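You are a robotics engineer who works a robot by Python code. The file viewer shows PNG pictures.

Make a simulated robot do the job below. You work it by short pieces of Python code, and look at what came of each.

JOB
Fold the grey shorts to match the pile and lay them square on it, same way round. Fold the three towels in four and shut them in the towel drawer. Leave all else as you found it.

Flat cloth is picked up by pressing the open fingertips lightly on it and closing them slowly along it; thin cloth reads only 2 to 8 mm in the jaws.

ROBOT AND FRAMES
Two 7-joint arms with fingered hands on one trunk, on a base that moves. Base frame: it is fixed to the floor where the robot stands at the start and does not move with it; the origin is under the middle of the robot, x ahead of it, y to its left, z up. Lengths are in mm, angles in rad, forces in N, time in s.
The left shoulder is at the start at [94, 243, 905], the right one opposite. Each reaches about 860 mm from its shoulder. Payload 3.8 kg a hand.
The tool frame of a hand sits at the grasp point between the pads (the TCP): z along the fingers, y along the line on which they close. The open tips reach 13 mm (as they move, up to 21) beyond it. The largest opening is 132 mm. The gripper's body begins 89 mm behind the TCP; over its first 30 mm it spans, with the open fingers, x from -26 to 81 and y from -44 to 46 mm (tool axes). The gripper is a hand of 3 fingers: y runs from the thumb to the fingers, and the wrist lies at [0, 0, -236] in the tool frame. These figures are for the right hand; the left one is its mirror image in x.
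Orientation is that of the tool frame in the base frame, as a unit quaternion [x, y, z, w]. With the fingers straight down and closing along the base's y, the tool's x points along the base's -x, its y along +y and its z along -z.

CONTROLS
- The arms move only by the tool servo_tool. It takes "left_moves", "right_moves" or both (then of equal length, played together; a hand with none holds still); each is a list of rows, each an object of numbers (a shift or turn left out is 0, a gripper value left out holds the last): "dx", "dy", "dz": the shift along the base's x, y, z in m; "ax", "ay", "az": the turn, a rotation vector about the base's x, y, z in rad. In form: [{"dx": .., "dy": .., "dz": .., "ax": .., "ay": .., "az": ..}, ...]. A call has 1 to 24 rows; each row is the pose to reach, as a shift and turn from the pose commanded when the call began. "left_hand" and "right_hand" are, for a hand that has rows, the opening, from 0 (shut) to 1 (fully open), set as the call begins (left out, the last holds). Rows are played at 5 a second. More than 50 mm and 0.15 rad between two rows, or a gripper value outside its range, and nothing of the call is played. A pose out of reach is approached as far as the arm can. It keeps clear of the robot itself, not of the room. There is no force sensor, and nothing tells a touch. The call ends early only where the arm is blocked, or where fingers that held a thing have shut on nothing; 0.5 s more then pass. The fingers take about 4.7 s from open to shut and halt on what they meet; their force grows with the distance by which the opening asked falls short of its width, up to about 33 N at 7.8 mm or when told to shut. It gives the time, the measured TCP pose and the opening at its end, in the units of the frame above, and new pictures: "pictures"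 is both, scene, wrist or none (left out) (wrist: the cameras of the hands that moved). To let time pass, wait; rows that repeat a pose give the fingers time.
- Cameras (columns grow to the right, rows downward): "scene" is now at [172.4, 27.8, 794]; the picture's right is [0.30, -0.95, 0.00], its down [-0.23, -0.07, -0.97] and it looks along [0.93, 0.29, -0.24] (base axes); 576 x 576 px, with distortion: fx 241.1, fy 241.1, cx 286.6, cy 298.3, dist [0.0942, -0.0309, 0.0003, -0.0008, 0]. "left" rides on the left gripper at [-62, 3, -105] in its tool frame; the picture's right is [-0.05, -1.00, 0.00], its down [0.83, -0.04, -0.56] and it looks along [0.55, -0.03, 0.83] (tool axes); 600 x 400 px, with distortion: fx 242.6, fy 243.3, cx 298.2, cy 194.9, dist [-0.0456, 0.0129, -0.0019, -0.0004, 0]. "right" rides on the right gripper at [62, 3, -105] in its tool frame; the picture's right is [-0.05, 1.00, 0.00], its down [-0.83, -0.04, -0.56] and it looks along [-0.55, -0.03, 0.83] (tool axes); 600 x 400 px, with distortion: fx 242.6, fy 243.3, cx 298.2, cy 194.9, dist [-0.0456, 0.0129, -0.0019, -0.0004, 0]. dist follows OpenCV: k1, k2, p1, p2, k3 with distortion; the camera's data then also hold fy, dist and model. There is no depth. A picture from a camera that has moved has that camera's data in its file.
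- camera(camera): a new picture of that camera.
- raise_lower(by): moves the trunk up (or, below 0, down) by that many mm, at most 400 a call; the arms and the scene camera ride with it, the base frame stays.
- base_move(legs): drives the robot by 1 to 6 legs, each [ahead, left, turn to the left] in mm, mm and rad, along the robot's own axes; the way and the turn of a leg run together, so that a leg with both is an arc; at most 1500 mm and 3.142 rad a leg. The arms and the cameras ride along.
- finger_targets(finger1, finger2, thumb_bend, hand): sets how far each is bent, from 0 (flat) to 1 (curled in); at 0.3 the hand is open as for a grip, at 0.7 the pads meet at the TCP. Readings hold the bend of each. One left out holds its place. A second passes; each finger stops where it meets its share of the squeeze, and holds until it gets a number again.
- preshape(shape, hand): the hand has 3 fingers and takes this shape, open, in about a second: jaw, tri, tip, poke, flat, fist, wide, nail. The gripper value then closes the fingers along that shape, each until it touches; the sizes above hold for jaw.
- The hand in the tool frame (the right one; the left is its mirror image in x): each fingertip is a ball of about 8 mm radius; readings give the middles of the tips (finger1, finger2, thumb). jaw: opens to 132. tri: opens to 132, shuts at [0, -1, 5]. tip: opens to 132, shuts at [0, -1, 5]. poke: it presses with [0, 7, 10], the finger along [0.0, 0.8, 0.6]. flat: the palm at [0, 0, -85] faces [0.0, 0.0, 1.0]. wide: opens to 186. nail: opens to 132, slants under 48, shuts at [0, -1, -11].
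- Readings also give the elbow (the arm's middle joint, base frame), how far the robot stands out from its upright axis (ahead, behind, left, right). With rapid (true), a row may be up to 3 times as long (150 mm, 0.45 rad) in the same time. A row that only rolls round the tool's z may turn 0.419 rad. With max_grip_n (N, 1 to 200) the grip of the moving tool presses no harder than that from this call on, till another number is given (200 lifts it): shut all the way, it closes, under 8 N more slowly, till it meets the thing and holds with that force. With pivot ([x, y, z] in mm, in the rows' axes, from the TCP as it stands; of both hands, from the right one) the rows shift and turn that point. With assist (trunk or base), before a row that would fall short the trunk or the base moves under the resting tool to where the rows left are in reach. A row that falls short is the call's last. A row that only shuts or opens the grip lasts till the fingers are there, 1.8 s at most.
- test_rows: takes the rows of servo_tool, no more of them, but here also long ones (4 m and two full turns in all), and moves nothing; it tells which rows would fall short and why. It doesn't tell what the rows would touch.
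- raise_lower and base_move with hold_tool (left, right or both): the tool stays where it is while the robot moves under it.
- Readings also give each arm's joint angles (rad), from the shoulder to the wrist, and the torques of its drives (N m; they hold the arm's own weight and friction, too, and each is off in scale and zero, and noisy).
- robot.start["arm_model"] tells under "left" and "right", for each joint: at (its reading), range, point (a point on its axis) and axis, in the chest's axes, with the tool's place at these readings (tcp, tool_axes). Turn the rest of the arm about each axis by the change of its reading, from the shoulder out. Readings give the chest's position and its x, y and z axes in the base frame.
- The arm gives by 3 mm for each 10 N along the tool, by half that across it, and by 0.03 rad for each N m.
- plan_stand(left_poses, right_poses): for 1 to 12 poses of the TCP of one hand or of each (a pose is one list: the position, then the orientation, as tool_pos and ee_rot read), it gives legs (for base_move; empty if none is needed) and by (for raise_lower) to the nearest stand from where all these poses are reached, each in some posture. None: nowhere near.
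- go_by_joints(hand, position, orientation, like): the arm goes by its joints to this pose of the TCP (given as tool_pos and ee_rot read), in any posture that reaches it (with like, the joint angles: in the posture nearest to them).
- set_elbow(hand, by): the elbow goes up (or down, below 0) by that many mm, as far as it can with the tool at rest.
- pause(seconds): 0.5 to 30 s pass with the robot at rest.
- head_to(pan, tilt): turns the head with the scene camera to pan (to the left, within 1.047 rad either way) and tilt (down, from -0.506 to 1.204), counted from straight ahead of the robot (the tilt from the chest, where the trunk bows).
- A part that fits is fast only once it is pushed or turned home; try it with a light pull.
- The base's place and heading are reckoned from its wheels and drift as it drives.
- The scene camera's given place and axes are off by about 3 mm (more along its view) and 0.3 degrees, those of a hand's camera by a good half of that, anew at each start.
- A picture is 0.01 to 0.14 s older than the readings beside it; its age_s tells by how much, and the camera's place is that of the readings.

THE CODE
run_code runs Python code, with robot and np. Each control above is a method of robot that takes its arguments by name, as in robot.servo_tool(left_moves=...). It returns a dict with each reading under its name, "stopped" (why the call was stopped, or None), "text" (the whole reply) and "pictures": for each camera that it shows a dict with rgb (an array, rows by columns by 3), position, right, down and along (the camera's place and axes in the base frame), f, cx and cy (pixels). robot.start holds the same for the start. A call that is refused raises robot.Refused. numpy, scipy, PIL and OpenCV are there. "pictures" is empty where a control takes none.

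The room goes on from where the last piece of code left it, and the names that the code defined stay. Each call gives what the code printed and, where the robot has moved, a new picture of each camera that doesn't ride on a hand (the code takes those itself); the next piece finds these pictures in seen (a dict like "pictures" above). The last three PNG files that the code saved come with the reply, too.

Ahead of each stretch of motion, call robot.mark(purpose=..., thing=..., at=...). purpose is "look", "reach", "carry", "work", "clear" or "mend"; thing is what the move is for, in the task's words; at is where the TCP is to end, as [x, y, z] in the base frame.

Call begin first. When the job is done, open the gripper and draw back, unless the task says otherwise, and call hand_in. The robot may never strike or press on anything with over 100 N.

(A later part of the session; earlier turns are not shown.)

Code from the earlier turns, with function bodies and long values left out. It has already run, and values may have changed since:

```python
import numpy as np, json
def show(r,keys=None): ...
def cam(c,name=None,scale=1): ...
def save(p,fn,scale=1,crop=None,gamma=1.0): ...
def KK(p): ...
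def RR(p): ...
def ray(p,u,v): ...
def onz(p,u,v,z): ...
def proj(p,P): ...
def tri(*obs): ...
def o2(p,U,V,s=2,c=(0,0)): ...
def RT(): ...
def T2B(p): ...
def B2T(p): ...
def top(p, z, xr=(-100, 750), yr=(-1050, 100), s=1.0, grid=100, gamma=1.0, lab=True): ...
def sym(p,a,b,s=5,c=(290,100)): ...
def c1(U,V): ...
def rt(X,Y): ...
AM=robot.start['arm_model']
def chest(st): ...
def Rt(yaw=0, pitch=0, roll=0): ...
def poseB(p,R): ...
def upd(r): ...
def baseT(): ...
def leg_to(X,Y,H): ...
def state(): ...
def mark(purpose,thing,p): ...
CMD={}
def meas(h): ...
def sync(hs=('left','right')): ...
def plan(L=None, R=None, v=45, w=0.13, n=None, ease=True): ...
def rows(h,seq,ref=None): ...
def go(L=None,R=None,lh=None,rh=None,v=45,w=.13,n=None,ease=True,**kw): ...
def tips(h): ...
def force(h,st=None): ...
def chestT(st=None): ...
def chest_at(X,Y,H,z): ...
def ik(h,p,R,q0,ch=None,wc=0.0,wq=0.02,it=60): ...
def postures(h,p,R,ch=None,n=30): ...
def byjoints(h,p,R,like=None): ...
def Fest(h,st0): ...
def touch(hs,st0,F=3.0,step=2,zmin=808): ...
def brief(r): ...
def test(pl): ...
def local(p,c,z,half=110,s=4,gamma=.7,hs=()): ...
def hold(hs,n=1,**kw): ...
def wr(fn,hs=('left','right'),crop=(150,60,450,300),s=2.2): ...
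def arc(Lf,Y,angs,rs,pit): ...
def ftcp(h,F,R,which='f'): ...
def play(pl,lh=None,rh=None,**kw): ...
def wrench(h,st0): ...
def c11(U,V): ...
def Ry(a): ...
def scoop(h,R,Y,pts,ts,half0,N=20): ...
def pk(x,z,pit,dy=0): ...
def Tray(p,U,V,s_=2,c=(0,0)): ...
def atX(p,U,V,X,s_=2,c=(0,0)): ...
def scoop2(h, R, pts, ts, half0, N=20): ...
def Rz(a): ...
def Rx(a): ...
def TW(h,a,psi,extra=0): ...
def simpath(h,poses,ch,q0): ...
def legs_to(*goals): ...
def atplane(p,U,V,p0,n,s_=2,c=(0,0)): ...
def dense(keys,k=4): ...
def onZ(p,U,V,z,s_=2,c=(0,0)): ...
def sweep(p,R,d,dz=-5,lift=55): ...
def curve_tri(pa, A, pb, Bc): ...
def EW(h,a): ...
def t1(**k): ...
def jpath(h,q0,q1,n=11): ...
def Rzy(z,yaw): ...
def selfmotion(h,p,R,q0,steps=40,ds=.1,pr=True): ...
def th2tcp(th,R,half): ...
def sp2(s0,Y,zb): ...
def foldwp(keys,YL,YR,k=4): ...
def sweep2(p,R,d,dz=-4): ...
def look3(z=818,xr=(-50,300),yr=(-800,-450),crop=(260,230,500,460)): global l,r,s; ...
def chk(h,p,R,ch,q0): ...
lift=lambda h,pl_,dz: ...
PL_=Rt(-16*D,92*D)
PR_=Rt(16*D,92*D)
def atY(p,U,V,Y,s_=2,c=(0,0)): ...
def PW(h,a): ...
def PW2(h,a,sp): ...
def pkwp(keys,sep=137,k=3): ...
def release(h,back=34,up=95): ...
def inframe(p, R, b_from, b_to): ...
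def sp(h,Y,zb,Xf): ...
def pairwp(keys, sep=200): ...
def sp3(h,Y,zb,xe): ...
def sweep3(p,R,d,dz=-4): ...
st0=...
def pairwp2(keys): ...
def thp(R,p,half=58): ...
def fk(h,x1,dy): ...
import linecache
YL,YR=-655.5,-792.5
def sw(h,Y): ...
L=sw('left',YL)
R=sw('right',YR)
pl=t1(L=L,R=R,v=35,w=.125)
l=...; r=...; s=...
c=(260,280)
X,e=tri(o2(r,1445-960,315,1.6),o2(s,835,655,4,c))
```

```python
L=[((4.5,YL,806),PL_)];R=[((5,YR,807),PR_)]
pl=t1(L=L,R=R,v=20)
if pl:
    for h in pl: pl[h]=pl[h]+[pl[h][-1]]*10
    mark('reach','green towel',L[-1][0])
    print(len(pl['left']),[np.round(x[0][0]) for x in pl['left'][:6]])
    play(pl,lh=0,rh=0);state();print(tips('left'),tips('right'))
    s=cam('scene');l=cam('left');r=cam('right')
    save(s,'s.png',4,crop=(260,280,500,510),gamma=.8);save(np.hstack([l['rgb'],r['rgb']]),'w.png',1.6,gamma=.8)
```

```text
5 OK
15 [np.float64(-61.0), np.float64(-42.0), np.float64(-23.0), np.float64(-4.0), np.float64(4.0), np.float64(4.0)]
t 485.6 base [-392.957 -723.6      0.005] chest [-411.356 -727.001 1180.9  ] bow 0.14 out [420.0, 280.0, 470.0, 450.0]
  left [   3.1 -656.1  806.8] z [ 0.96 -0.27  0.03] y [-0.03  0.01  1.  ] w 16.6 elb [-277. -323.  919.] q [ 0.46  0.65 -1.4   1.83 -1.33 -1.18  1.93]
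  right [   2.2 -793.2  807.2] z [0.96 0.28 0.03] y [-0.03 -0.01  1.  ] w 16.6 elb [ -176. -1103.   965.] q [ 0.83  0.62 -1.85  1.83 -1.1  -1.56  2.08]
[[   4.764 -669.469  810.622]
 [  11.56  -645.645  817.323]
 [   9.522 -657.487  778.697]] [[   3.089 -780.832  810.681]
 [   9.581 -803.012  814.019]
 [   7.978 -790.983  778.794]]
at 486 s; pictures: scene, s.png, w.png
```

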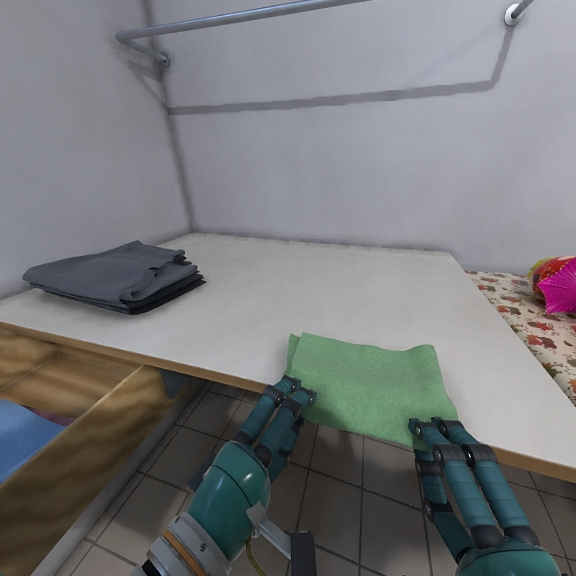

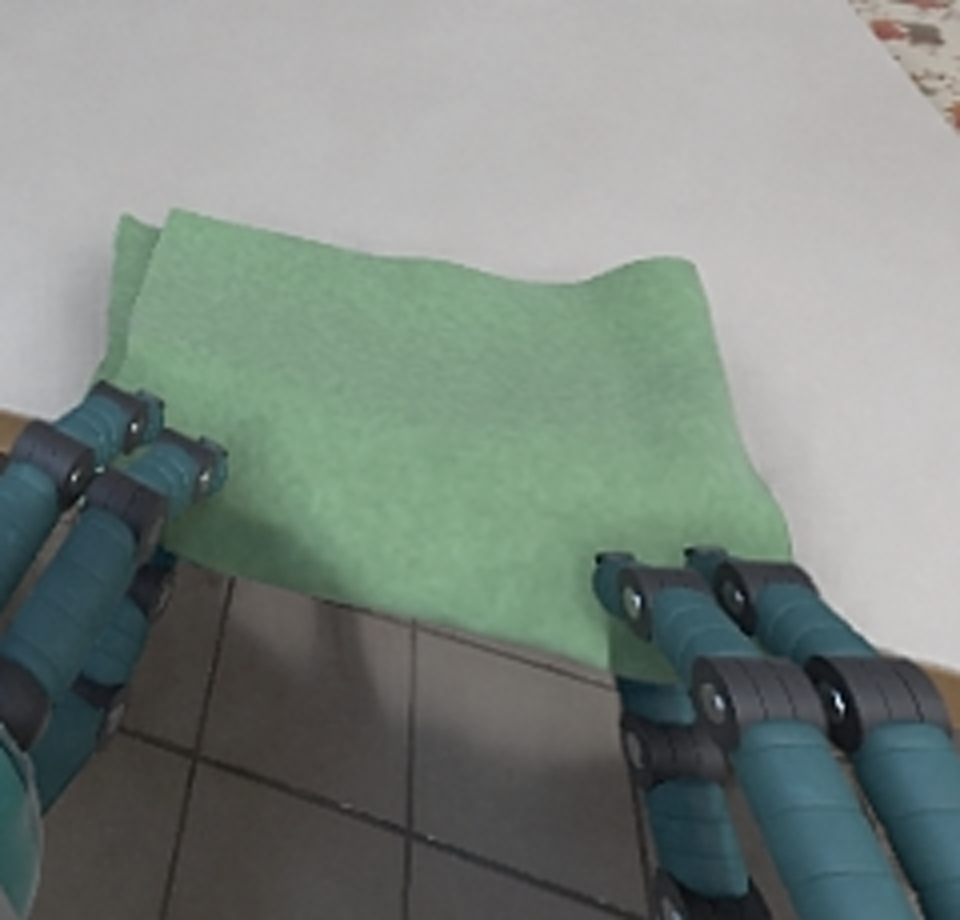

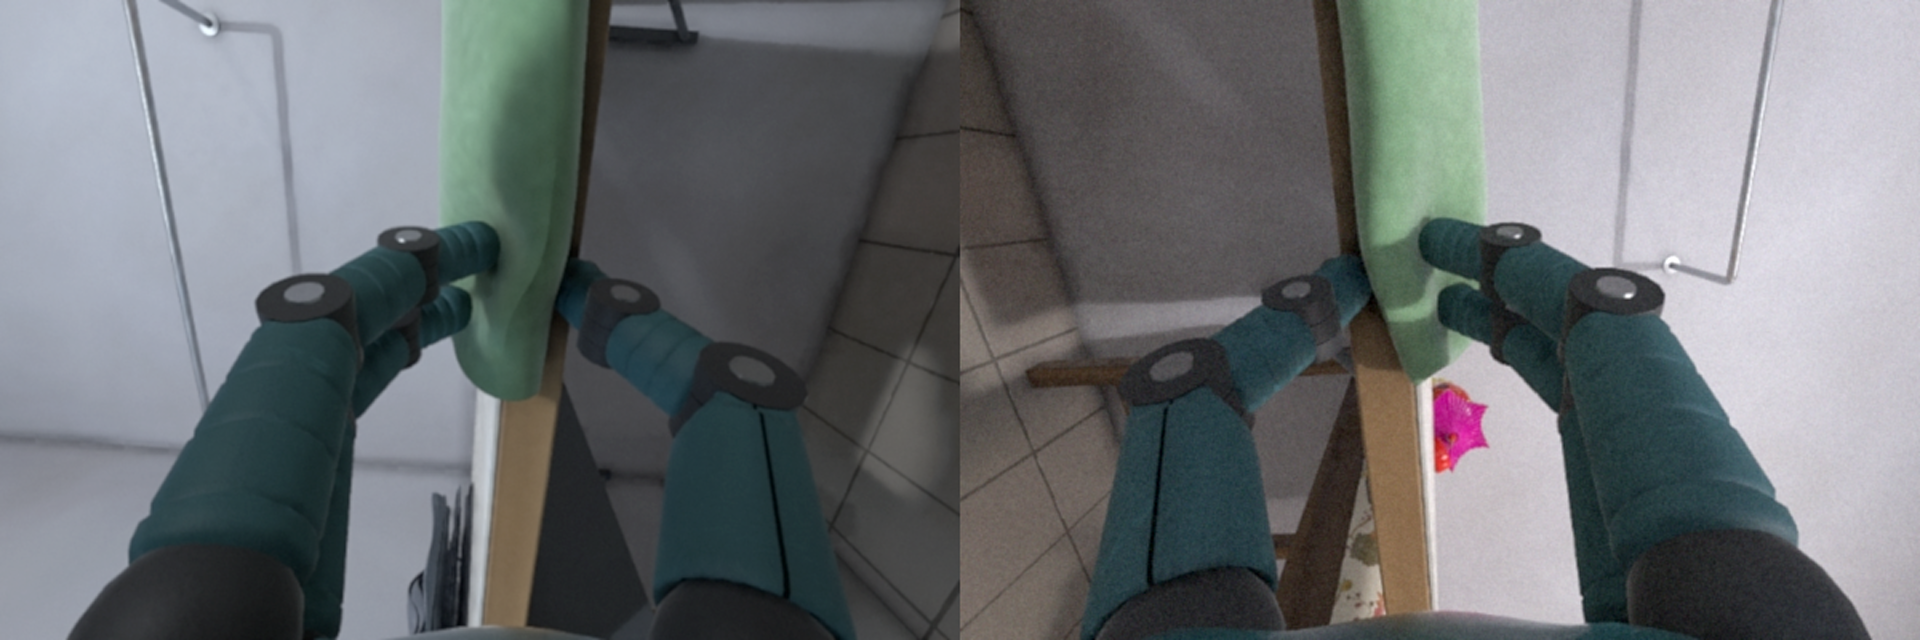

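```python
L=[(np.array((-1.5,YL,807.)),PL_)]*7;R=[(np.array((-2.,YR,807.)),PR_)]*7
mark('mend','green towel',L[-1][0])
play({'left':L,'right':R},lh=0,rh=0);state();print(tips('left'),tips('right'))
s=cam('scene');l=cam('left');r=cam('right')
save(s,'s.png',4,crop=(260,280,500,510),gamma=.8);save(np.hstack([l['rgb'],r['rgb']]),'w.png',1.6,gamma=.8)
```

```text
t 487.5 base [-392.957 -723.6      0.005] chest [-411.828 -727.164 1181.   ] bow 0.14 out [420.0, 280.0, 470.0, 450.0]
  left [  -2.8 -657.8  810.4] z [ 0.96 -0.27  0.04] y [-0.04  0.01  1.  ] w 12.6 elb [-280. -323.  918.] q [ 0.45  0.65 -1.41  1.84 -1.35 -1.19  1.93]
  right [  -2.6 -792.7  810.3] z [0.96 0.27 0.05] y [-0.05 -0.02  1.  ] w 12.0 elb [ -178. -1103.   962.] q [ 0.82  0.62 -1.86  1.83 -1.11 -1.58  2.07]
[[  -3.071 -670.893  811.861]
 [   3.788 -647.264  814.237]
 [  -0.347 -658.702  792.497]] [[  -2.017 -779.856  812.54 ]
 [   3.546 -803.44   814.509]
 [   0.03  -792.295  790.203]]
at 488 s; pictures: scene, s.png, w.png
```

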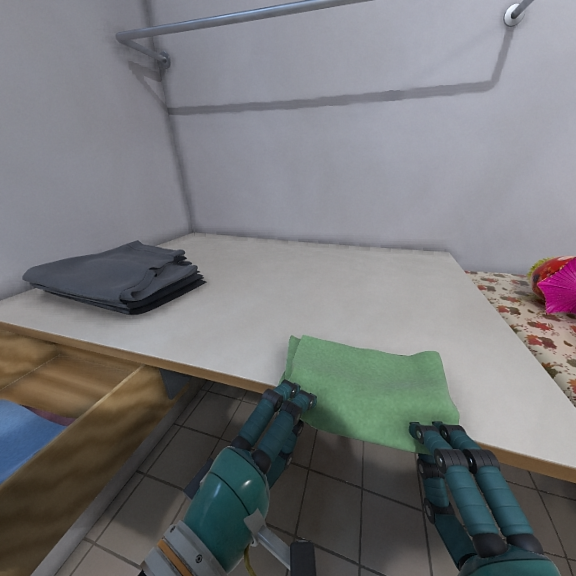

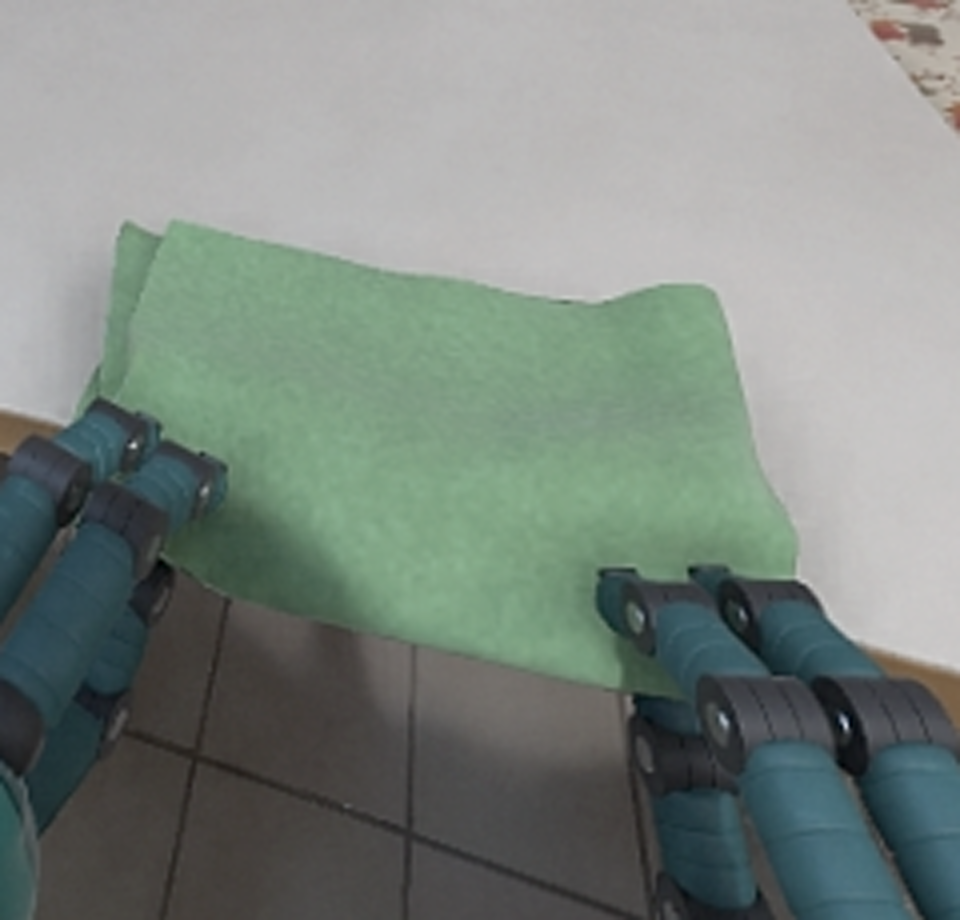

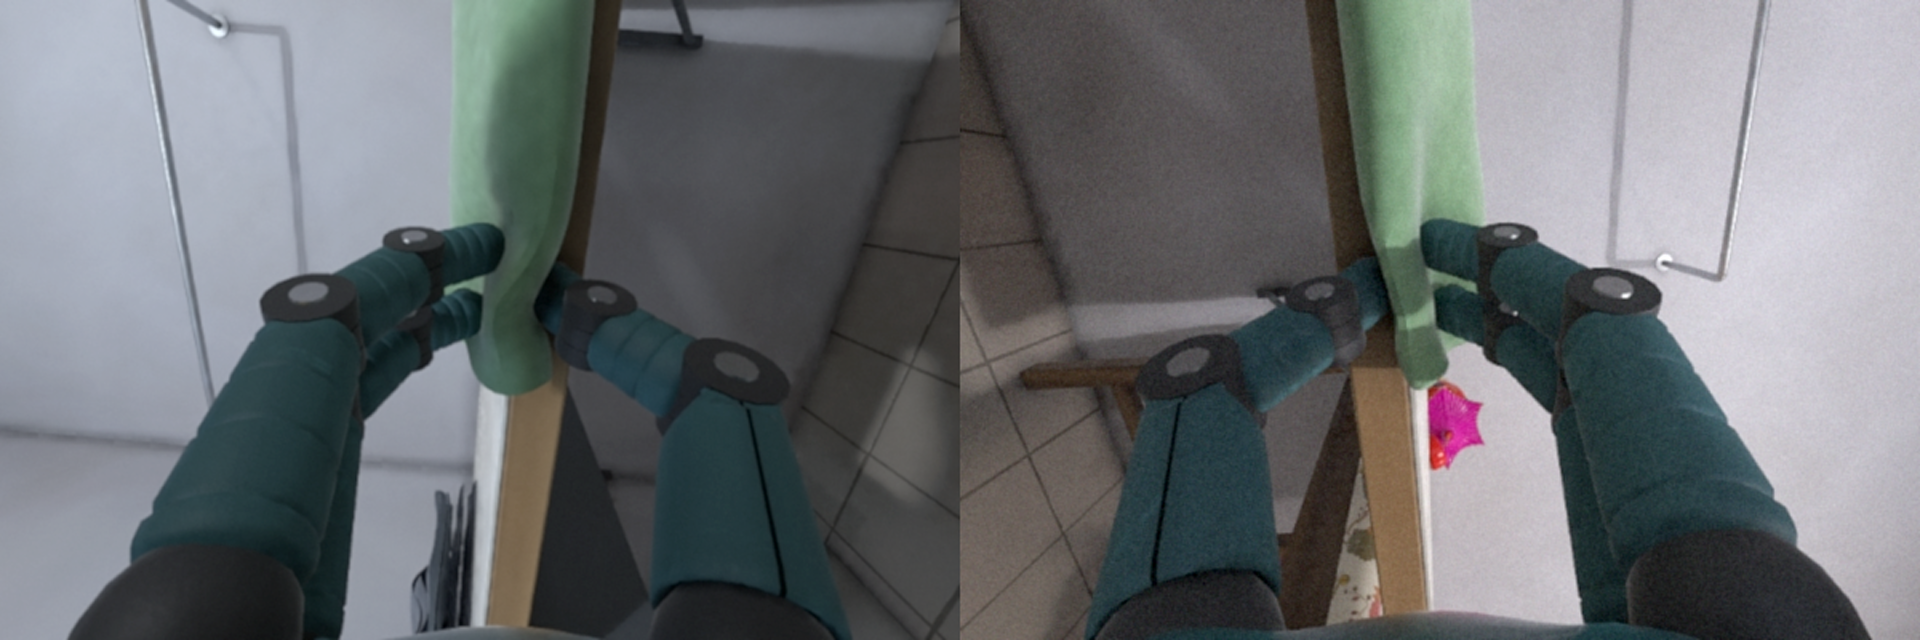

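```python
def lf(h,Y): return [((-2,Y,828),PW(h,1)),((3,Y,880),PW(h,8)),((3,Y,938),PW(h,15))]
L=lf('left',YL);R=lf('right',YR)
pl=t1(L=L,R=R,v=20)
if pl:
    mark('carry','green towel',L[-1][0])
    play(pl);state();print(tips('left'),tips('right'))
    s=cam('scene');l=cam('left');r=cam('right')
    save(s,'s.png',3,crop=(230,200,576,520),gamma=.8);save(np.hstack([l['rgb'],r['rgb']]),'w.png',1.6,gamma=.8)
```

```text
8 OK
t 489.7 base [-392.957 -723.6      0.005] chest [-410.312 -726.958 1180.6  ] bow 0.14 out [420.0, 280.0, 500.0, 490.0]
  left [   2.5 -656.5  938.2] z [ 0.94 -0.28 -0.21] y [0.22 0.01 0.97] w 9.0 elb [-235. -294.  962.] q [ 0.59  0.78 -1.23  2.43 -0.64 -1.34  1.42]
  right [   2.3 -793.   938.2] z [ 0.94  0.28 -0.21] y [ 0.22 -0.01  0.98] w 10.5 elb [ -137. -1142.  1043.] q [ 1.03  0.82 -1.66  2.44 -0.6  -1.61  1.76]
[[   4.267 -669.247  938.734]
 [  11.622 -646.265  939.532]
 [   2.271 -657.808  916.426]] [[   2.758 -780.416  938.707]
 [   9.438 -802.893  938.572]
 [  -0.59  -792.571  917.642]]
at 490 s; pictures: scene, s.png, w.png
```

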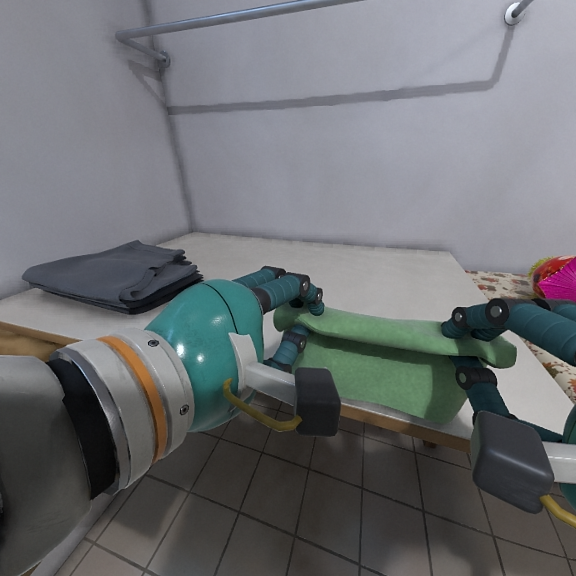

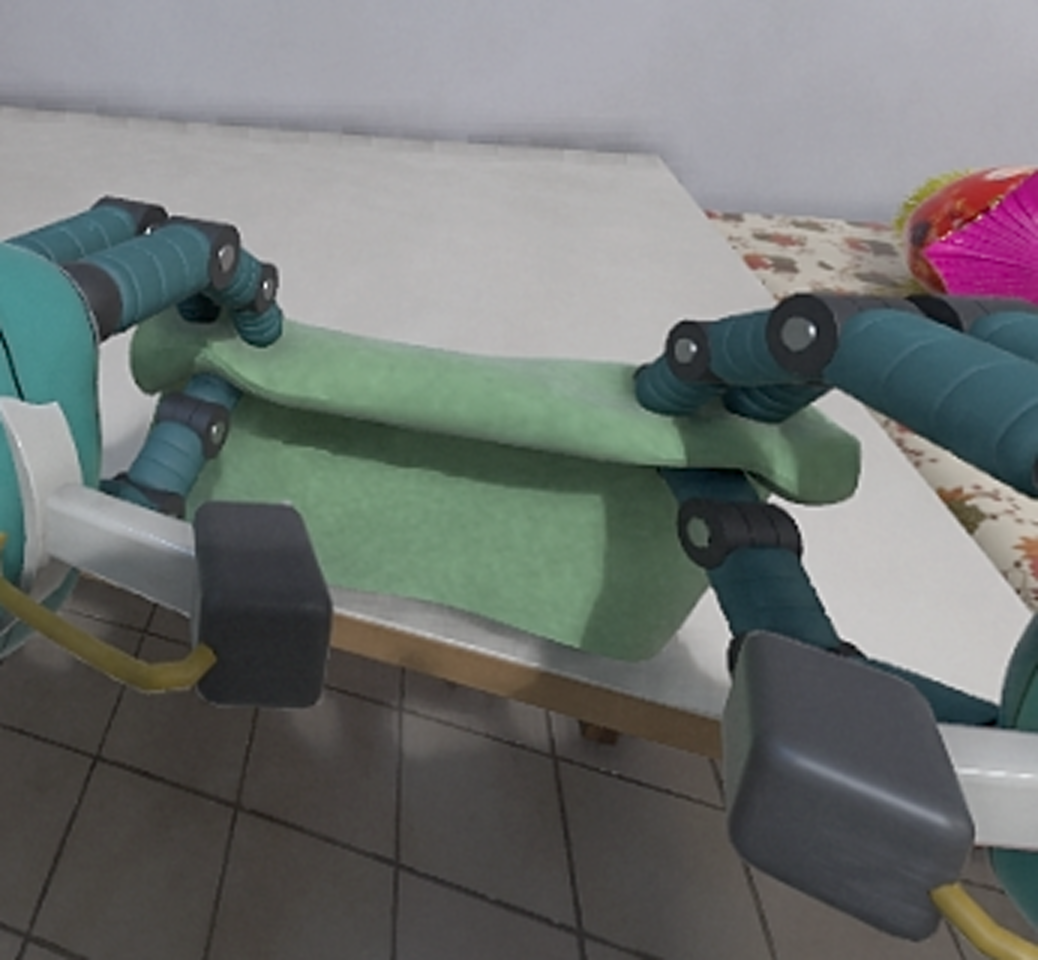

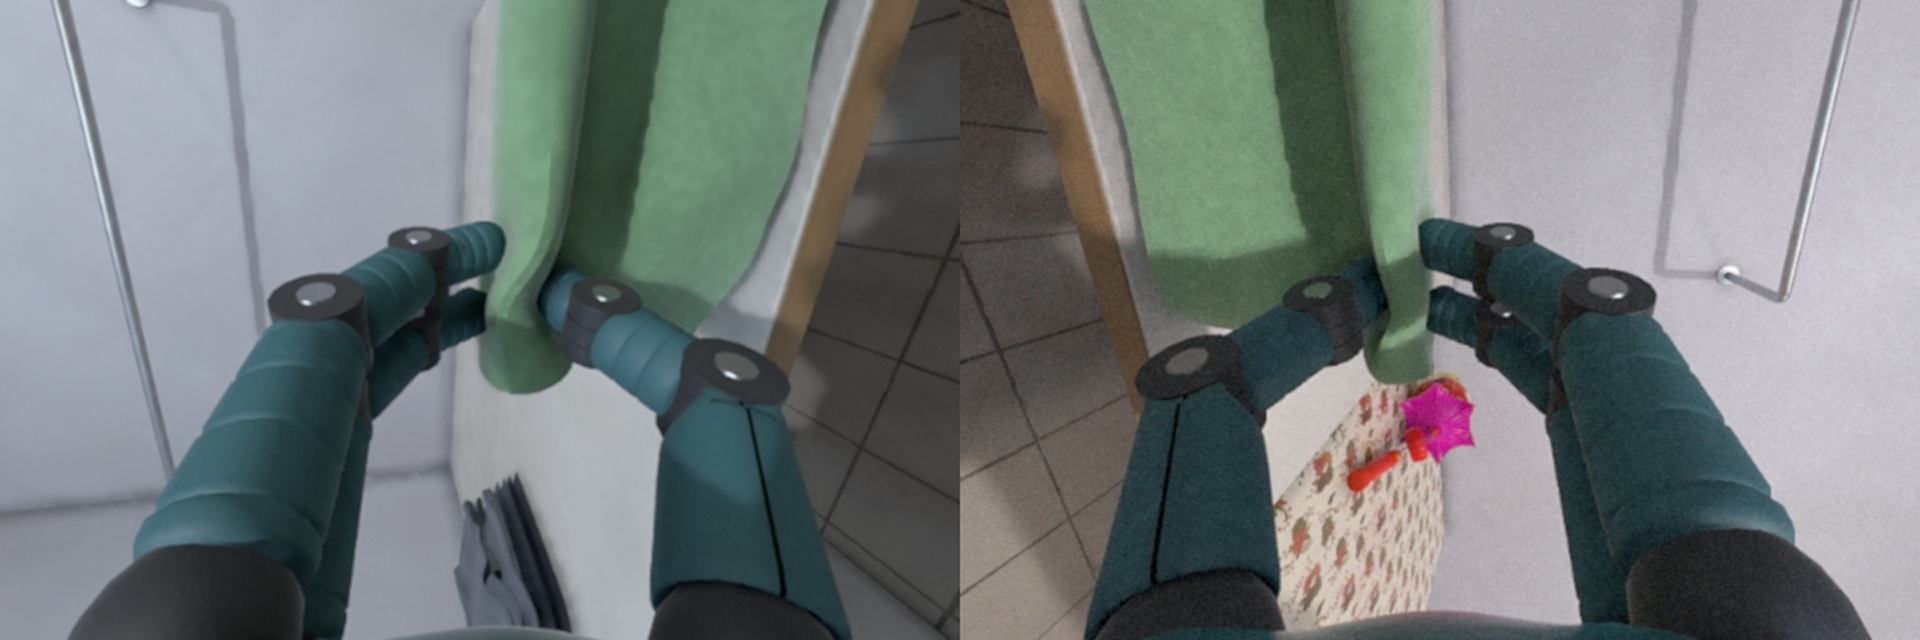

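```python
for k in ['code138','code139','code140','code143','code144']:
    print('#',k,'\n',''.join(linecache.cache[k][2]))
print(np.round(onZ(l,790,170,805,1.6)),np.round(atX(l,790,170,25,1.6)),np.round(atX(r,1130-960,200,25,1.6)))
X,e=tri(o2(r,1150-960,305,1.6),o2(s,640,658,3,(230,200)));print(B2T(X),e)
```

```text
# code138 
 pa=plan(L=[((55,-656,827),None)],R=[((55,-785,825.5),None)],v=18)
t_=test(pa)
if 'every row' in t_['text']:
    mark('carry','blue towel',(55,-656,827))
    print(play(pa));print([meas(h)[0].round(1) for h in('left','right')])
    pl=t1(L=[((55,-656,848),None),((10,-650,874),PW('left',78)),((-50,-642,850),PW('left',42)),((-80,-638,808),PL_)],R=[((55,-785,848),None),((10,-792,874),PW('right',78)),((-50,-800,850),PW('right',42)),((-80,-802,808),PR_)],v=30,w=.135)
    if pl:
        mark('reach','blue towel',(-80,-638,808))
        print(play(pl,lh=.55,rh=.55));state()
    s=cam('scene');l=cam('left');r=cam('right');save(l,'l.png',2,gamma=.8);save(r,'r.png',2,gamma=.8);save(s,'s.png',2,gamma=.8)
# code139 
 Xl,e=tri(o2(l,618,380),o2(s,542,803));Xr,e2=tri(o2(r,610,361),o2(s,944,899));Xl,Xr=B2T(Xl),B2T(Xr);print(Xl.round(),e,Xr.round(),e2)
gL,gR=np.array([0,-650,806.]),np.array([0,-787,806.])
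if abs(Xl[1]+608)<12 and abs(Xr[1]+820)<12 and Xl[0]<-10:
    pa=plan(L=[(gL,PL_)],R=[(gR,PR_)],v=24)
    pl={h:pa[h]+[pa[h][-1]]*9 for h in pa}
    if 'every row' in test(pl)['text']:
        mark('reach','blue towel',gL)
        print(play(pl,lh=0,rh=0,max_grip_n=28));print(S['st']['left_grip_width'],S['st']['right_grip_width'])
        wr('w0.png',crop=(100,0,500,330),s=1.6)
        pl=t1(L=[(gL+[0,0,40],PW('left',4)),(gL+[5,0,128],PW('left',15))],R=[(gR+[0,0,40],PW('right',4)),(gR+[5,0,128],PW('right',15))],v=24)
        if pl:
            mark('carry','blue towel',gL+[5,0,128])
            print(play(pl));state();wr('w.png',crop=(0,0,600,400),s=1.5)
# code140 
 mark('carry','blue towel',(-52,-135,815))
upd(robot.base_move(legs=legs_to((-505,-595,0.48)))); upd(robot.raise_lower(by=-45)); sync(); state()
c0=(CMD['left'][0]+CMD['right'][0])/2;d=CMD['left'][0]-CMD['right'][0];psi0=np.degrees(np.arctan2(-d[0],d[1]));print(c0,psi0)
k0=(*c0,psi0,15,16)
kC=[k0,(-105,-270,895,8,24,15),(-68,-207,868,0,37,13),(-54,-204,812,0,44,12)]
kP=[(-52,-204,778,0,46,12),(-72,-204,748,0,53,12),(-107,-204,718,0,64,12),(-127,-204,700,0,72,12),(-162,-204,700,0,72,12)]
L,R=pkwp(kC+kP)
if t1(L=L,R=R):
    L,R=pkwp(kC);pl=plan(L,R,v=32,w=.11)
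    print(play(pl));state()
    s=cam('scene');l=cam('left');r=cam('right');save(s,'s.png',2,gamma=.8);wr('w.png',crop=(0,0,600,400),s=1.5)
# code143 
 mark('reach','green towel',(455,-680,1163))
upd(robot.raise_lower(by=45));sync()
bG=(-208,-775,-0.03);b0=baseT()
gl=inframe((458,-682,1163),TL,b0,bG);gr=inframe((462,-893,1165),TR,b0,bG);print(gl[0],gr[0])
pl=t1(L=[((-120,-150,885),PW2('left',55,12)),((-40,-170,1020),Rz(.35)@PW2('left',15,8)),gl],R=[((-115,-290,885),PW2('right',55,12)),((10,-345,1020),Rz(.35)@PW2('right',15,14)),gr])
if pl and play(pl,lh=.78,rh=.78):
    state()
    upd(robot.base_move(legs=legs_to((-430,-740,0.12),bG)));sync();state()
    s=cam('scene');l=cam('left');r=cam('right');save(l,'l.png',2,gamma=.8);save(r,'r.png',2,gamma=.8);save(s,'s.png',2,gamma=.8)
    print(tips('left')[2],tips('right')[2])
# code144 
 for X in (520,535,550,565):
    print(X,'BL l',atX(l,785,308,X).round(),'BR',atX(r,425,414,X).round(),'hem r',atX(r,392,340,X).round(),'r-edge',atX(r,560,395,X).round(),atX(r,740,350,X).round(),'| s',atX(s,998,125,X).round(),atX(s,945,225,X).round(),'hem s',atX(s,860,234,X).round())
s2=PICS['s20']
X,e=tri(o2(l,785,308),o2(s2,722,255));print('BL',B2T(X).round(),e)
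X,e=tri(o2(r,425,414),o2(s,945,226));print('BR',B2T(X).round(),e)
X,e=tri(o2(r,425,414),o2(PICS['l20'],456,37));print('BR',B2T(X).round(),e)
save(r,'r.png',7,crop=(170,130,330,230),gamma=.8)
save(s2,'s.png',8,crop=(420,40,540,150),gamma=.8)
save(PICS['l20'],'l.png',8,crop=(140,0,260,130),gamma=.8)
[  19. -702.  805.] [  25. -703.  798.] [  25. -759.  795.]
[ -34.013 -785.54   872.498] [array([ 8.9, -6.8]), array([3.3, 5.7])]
at 490 s; pictures: none, as the robot has not moved
```

```python
mark('carry','green towel',(-54,-135,835))
upd(robot.base_move(legs=legs_to((-505,-595,0.48)))); rr=upd(robot.raise_lower(by=-45,hold_tool='both')); sync(); state();print(rr.get('stopped'))
c0=(CMD['left'][0]+CMD['right'][0])/2;d=CMD['left'][0]-CMD['right'][0];psi0=np.degrees(np.arctan2(-d[0],d[1]));print(c0,psi0,np.linalg.norm(d))
k0=(*c0,psi0,15,16)
kC=[k0,(-105,-270,912,8,24,15),(-68,-207,884,0,37,13),(-56,-204,842,0,44,12)]
kP=[(-42,-202,812,0,44,12),(-50,-202,792,0,47,12),(-84,-202,765,0,55,12),(-122,-202,738,0,67,12),(-148,-202,722,0,75,12)]
L,R=pkwp(kC+kP)
if t1(L=L,R=R):
    L,R=pkwp(kC);pl=plan(L,R,v=32,w=.11)
    print(play(pl));state()
    s=cam('scene');l=cam('left');r=cam('right');save(s,'s.png',2,gamma=.8);wr('w.png',crop=(0,0,600,400),s=1.5)
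```

```text
t 493.6 base [-508.484 -599.76     0.465] chest [-508.64 -599.92 1168.2 ] bow 0.21 out [420.0, 280.0, 500.0, 490.0]
  left [-179.8 -360.8  938.4] z [ 0.96  0.17 -0.21] y [0.19 0.1  0.98] w 9.0 elb [-543. -137.  944.] q [ 0.63  0.78 -1.2   2.5  -0.65 -1.39  1.36]
  right [-120.2 -482.9  938.8] z [ 0.72  0.66 -0.21] y [0.2  0.09 0.98] w 10.7 elb [ -83. -852. 1025.] q [ 1.07  0.84 -1.63  2.5  -0.6  -1.66  1.71]
None
[-150.041 -421.871  938.6  ] 26.01101551030666 135.89381884397832
14 OK
True
t 496.5 base [-508.484 -599.76     0.465] chest [-508.669 -600.142 1168.6  ] bow 0.21 out [640.0, 280.0, 530.0, 310.0]
  left [ -56.1 -136.2  841.6] z [ 0.73 -0.21 -0.65] y [0.67 0.01 0.74] w 8.0 elb [-456.  -68. 1190.] q [ 1.59  1.15 -1.95  1.56  0.22  0.06  1.64]
  right [ -55.8 -272.2  841.5] z [ 0.73  0.21 -0.66] y [ 0.67 -0.    0.74] w 10.3 elb [-176. -615.  983.] q [ 1.17  0.02 -1.07  1.33 -0.01 -1.62  1.66]
at 497 s; pictures: scene, s.png, w.png
```

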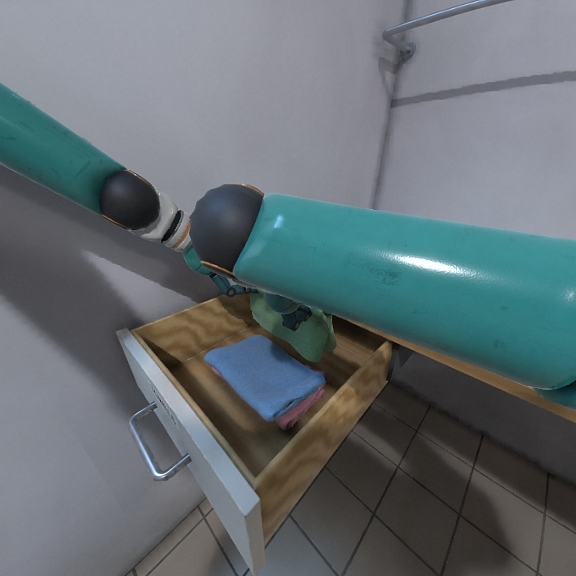

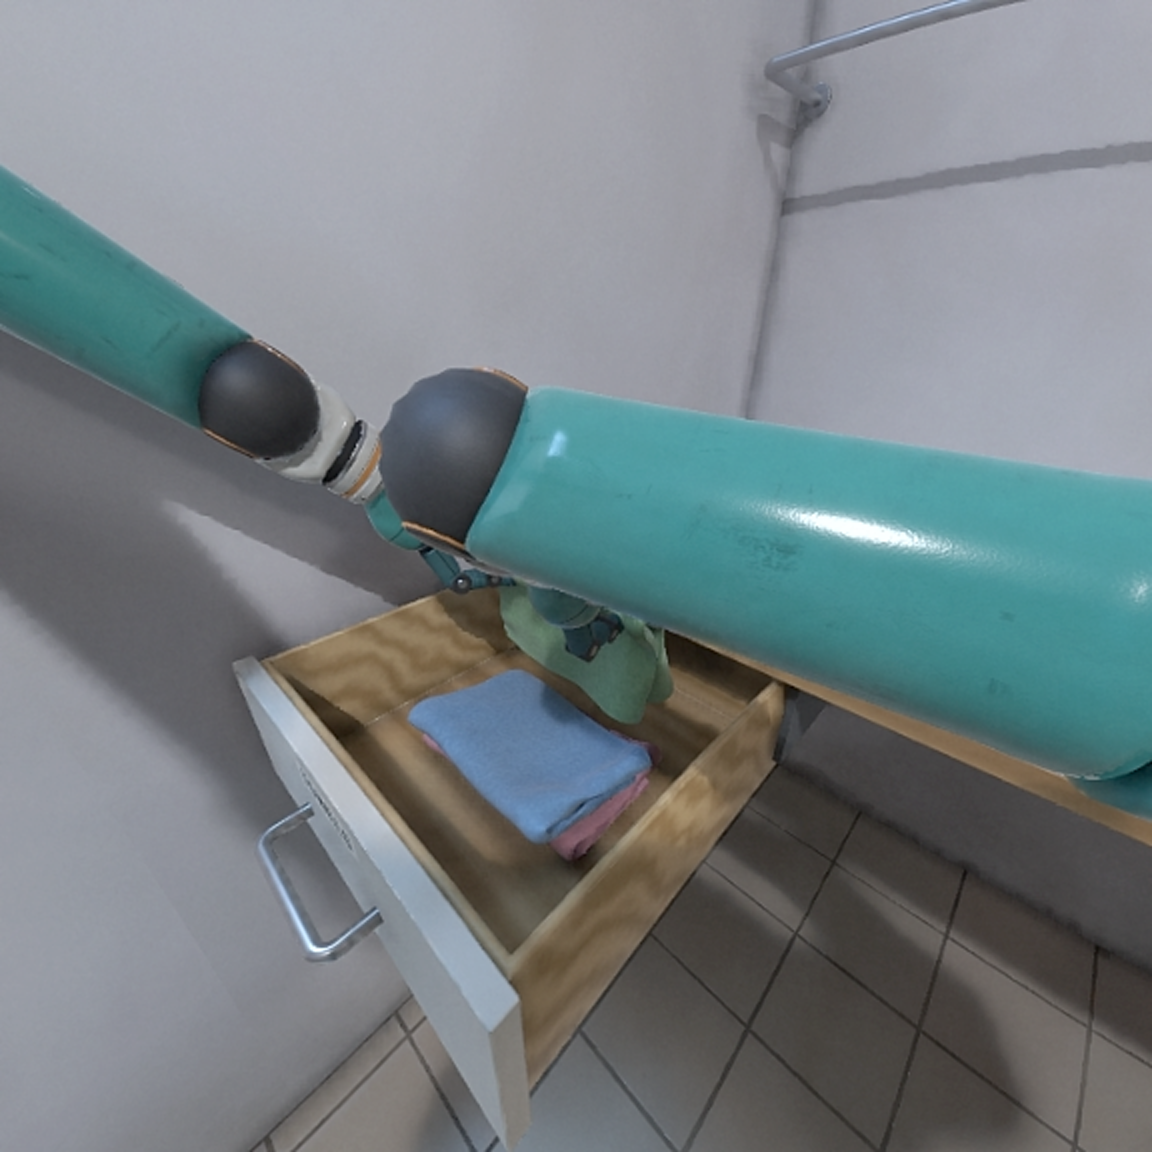

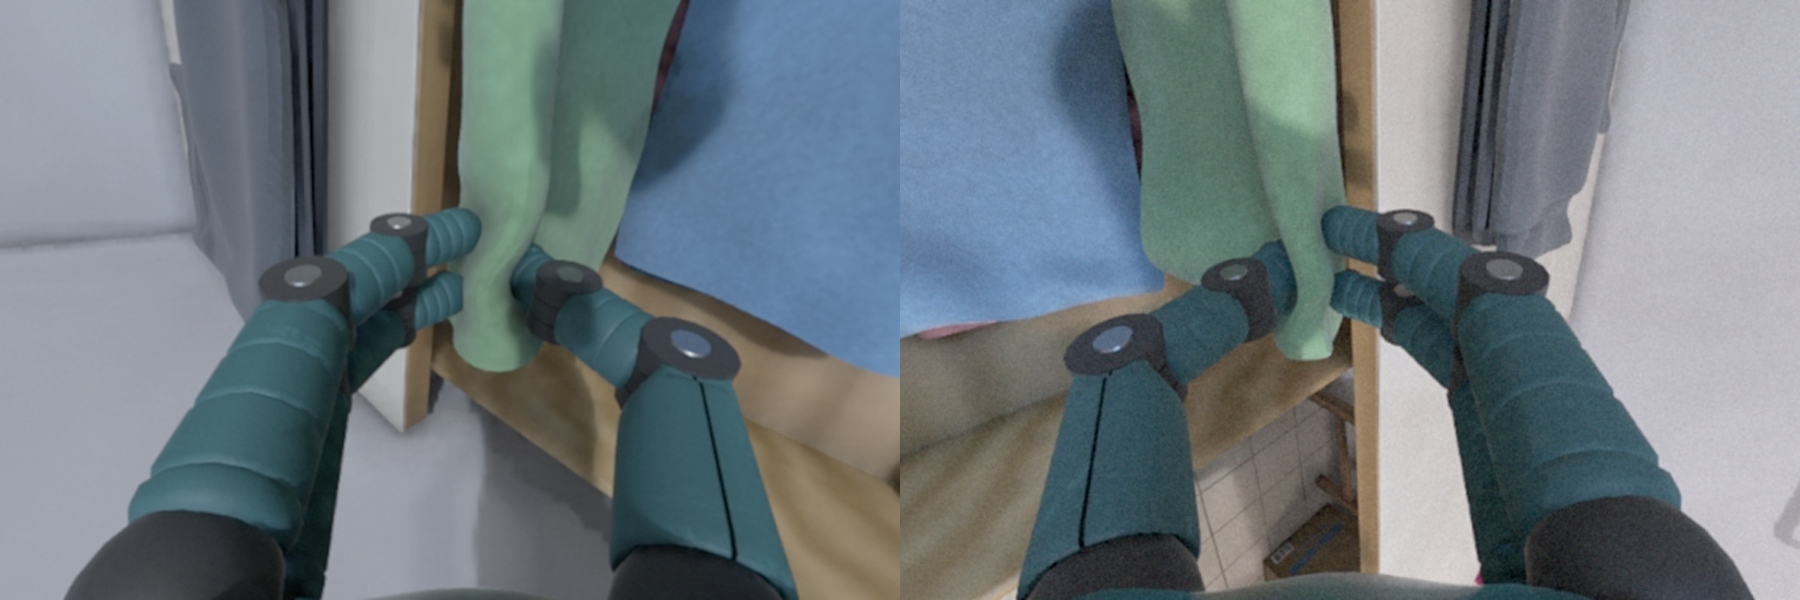

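```python
X,e=tri(o2(l,617,255,1.5),o2(s,517,670));print('blue far L',B2T(X).round(),e)
X,e=tri(o2(r,1162-900,290,1.5),o2(s,651,753));print('blue far R',B2T(X).round(),e)
for U,V in [(410,717),(540,840),(517,670),(651,753)]: print('blue',onZ(s,U,V,685).round())
X,e=tri(o2(r,1147-900,255,1.5),o2(s,636,722));print('green hem R',B2T(X).round(),e)
X,e=tri(o2(l,600,270,1.5),o2(s,512,640));print('green hem L',B2T(X).round(),e)
print('table edge',onZ(l,415,100,797,1.5).round(),onZ(r,1377-900,300,797,1.5).round())
print('rims',onZ(l,440,365,767,1.5).round(),onZ(l,605,490,767,1.5).round(),onZ(r,1345-900,370,767,1.5).round(),onZ(r,1200-900,480,767,1.5).round())
print('front',onZ(s,233,663,772).round(),onZ(s,497,1035,772).round(),'handle',onZ(s,262,845,694).round(),onZ(s,315,955,694).round())
save(s,'s.png',6,crop=(190,280,360,440),gamma=.7)
```

```text
blue far L [ -52. -118.  690.] [array([0.7, 0.5]), array([ 0.3, -0.1])]
blue far R [ -63. -311.  698.] [array([8. , 2.3]), array([-3.4,  1.8])]
blue [-178.  -91.  685.]
blue [-180. -295.  685.]
blue [ -49. -112.  685.]
blue [ -44. -307.  685.]
green hem R [ -67. -288.  721.] [array([17.5,  6.7]), array([-6.8,  2.8])]
green hem L [ -61. -120.  738.] [array([-1.4, -1.1]), array([-0.6,  0.2])]
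table edge [  22. -196.  797.] [  14. -318.  797.]
rims [ 24. -29. 767.] [-102.  -19.  767.] [  13. -379.  767.] [ -97. -388.  767.]
front [-289.   -5.  772.] [-293. -394.  772.] handle [-329. -145.  694.] [-332. -252.  694.]
at 497 s; pictures: s.png
```

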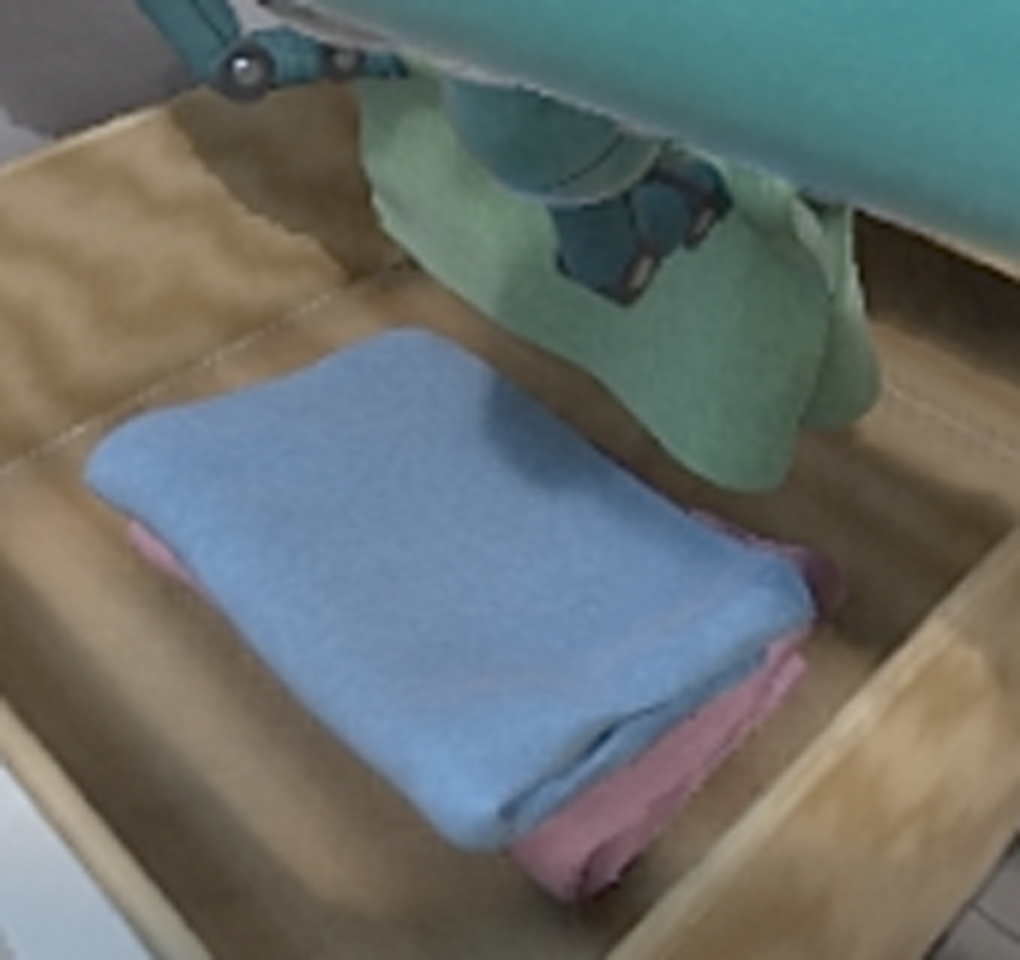

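```python
yc=-203
kP=[(-56,-204,842,0,44,12),(-38,yc,814,0,44,12),(-48,yc,794,0,47,12),(-82,yc,767,0,55,12),(-122,yc,740,0,67,12),(-146,yc,724,0,75,12)]
L,R=pkwp(kP,sep=136);pl=t1(L=L,R=R,v=16,w=.09)
if pl:
    mark('carry','green towel',L[-1][0])
    print(play(pl));state()
    s=cam('scene');l=cam('left');r=cam('right');save(s,'s.png',4,crop=(120,220,400,480),gamma=.7);wr('w.png',crop=(0,0,600,400),s=1.5)
```

```text
13 OK
True
t 501.1 base [-508.484 -599.76     0.465] chest [-509.047 -600.273 1169.   ] bow 0.21 out [580.0, 280.0, 430.0, 320.0]
  left [-145.7 -136.   723.6] z [ 0.28 -0.21 -0.94] y [0.96 0.01 0.29] w 8.0 elb [-360. -128. 1202.] q [ 1.79  0.8  -2.58  1.37  0.17  0.32  2.13]
  right [-145.9 -271.6  723.5] z [ 0.29  0.21 -0.94] y [ 0.96 -0.01  0.29] w 9.7 elb [-214. -620.  948.] q [ 1.02 -0.07 -0.94  1.17  0.31 -1.44  1.61]
at 501 s; pictures: scene, s.png, w.png
```

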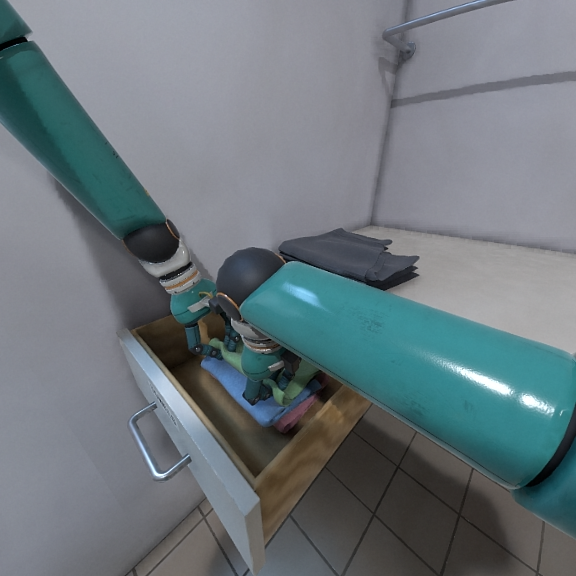

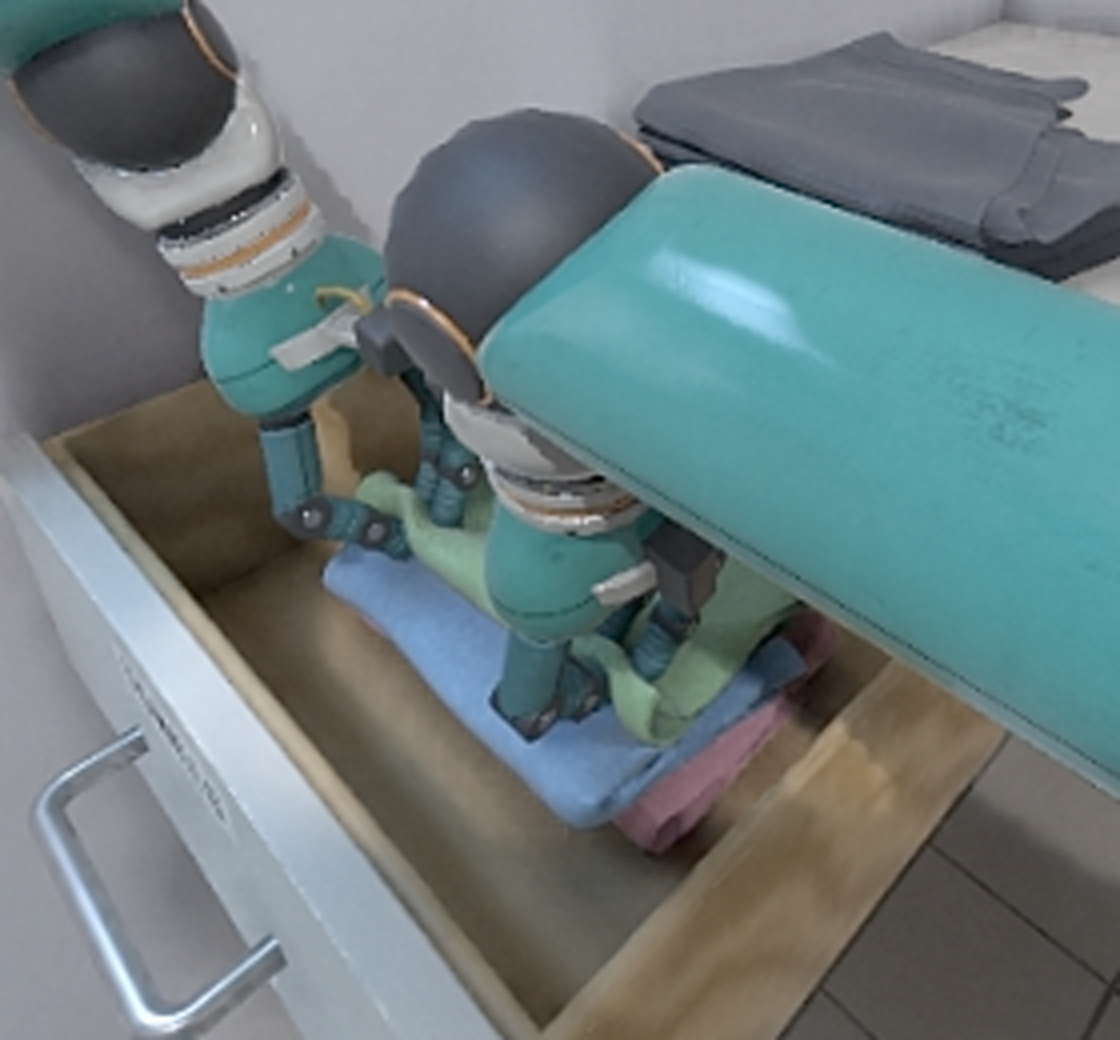

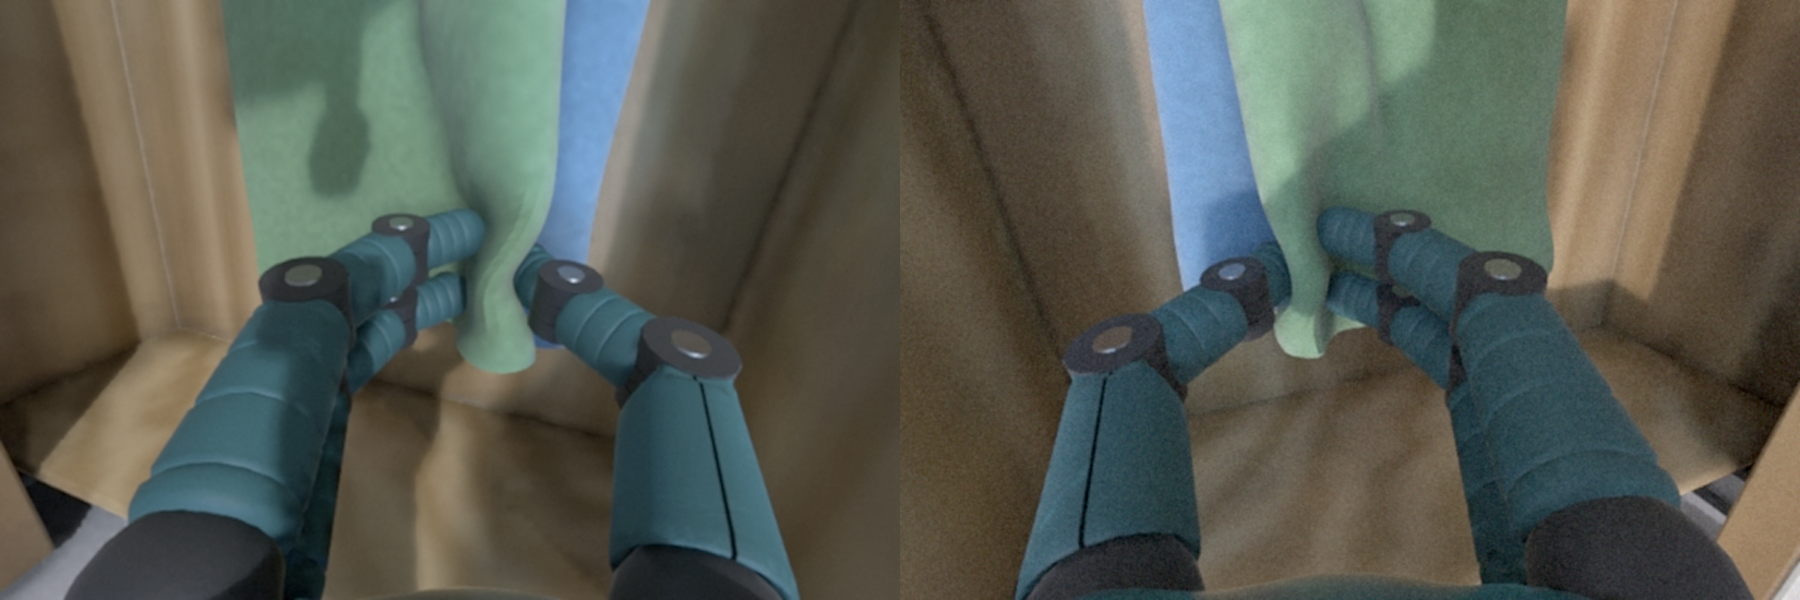

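```python
print(onZ(l,240,150,705,1.5).round(),onZ(r,1555-900,100,705,1.5).round(),'blue near',onZ(l,620,100,680,1.5).round(),onZ(r,1160-900,130,680,1.5).round())
pl={h:release(h,up=85) for h in('left','right')}
t_=test(pl);print(t_['text'][:800])
print(AM['left']['range'])
```

```text
[ -47. -169.  705.] [ -51. -220.  705.] blue near [-192. -194.  680.] [-201. -223.  680.]
10 rows: every row is in reach
every row is in reach
left fingertips at the last pose, as now bent (base frame): [[467.0, 245.0, 807.0], [478.0, 266.0, 802.0], [452.0, 262.0, 797.0]]
right fingertips at the last pose, as now bent (base frame): [[430.0, 140.0, 807.0], [423.0, 118.0, 803.0], [408.0, 136.0, 798.0]]
[[-1.15192, 2.96706], [-0.40143, 2.56563], [-2.56563, 2.56563], [0.03491, 2.51327], [-2.86234, 2.86234], [-2.00713, 2.00713], [-3.00197, 3.00197]]
at 501 s; pictures: scene
```

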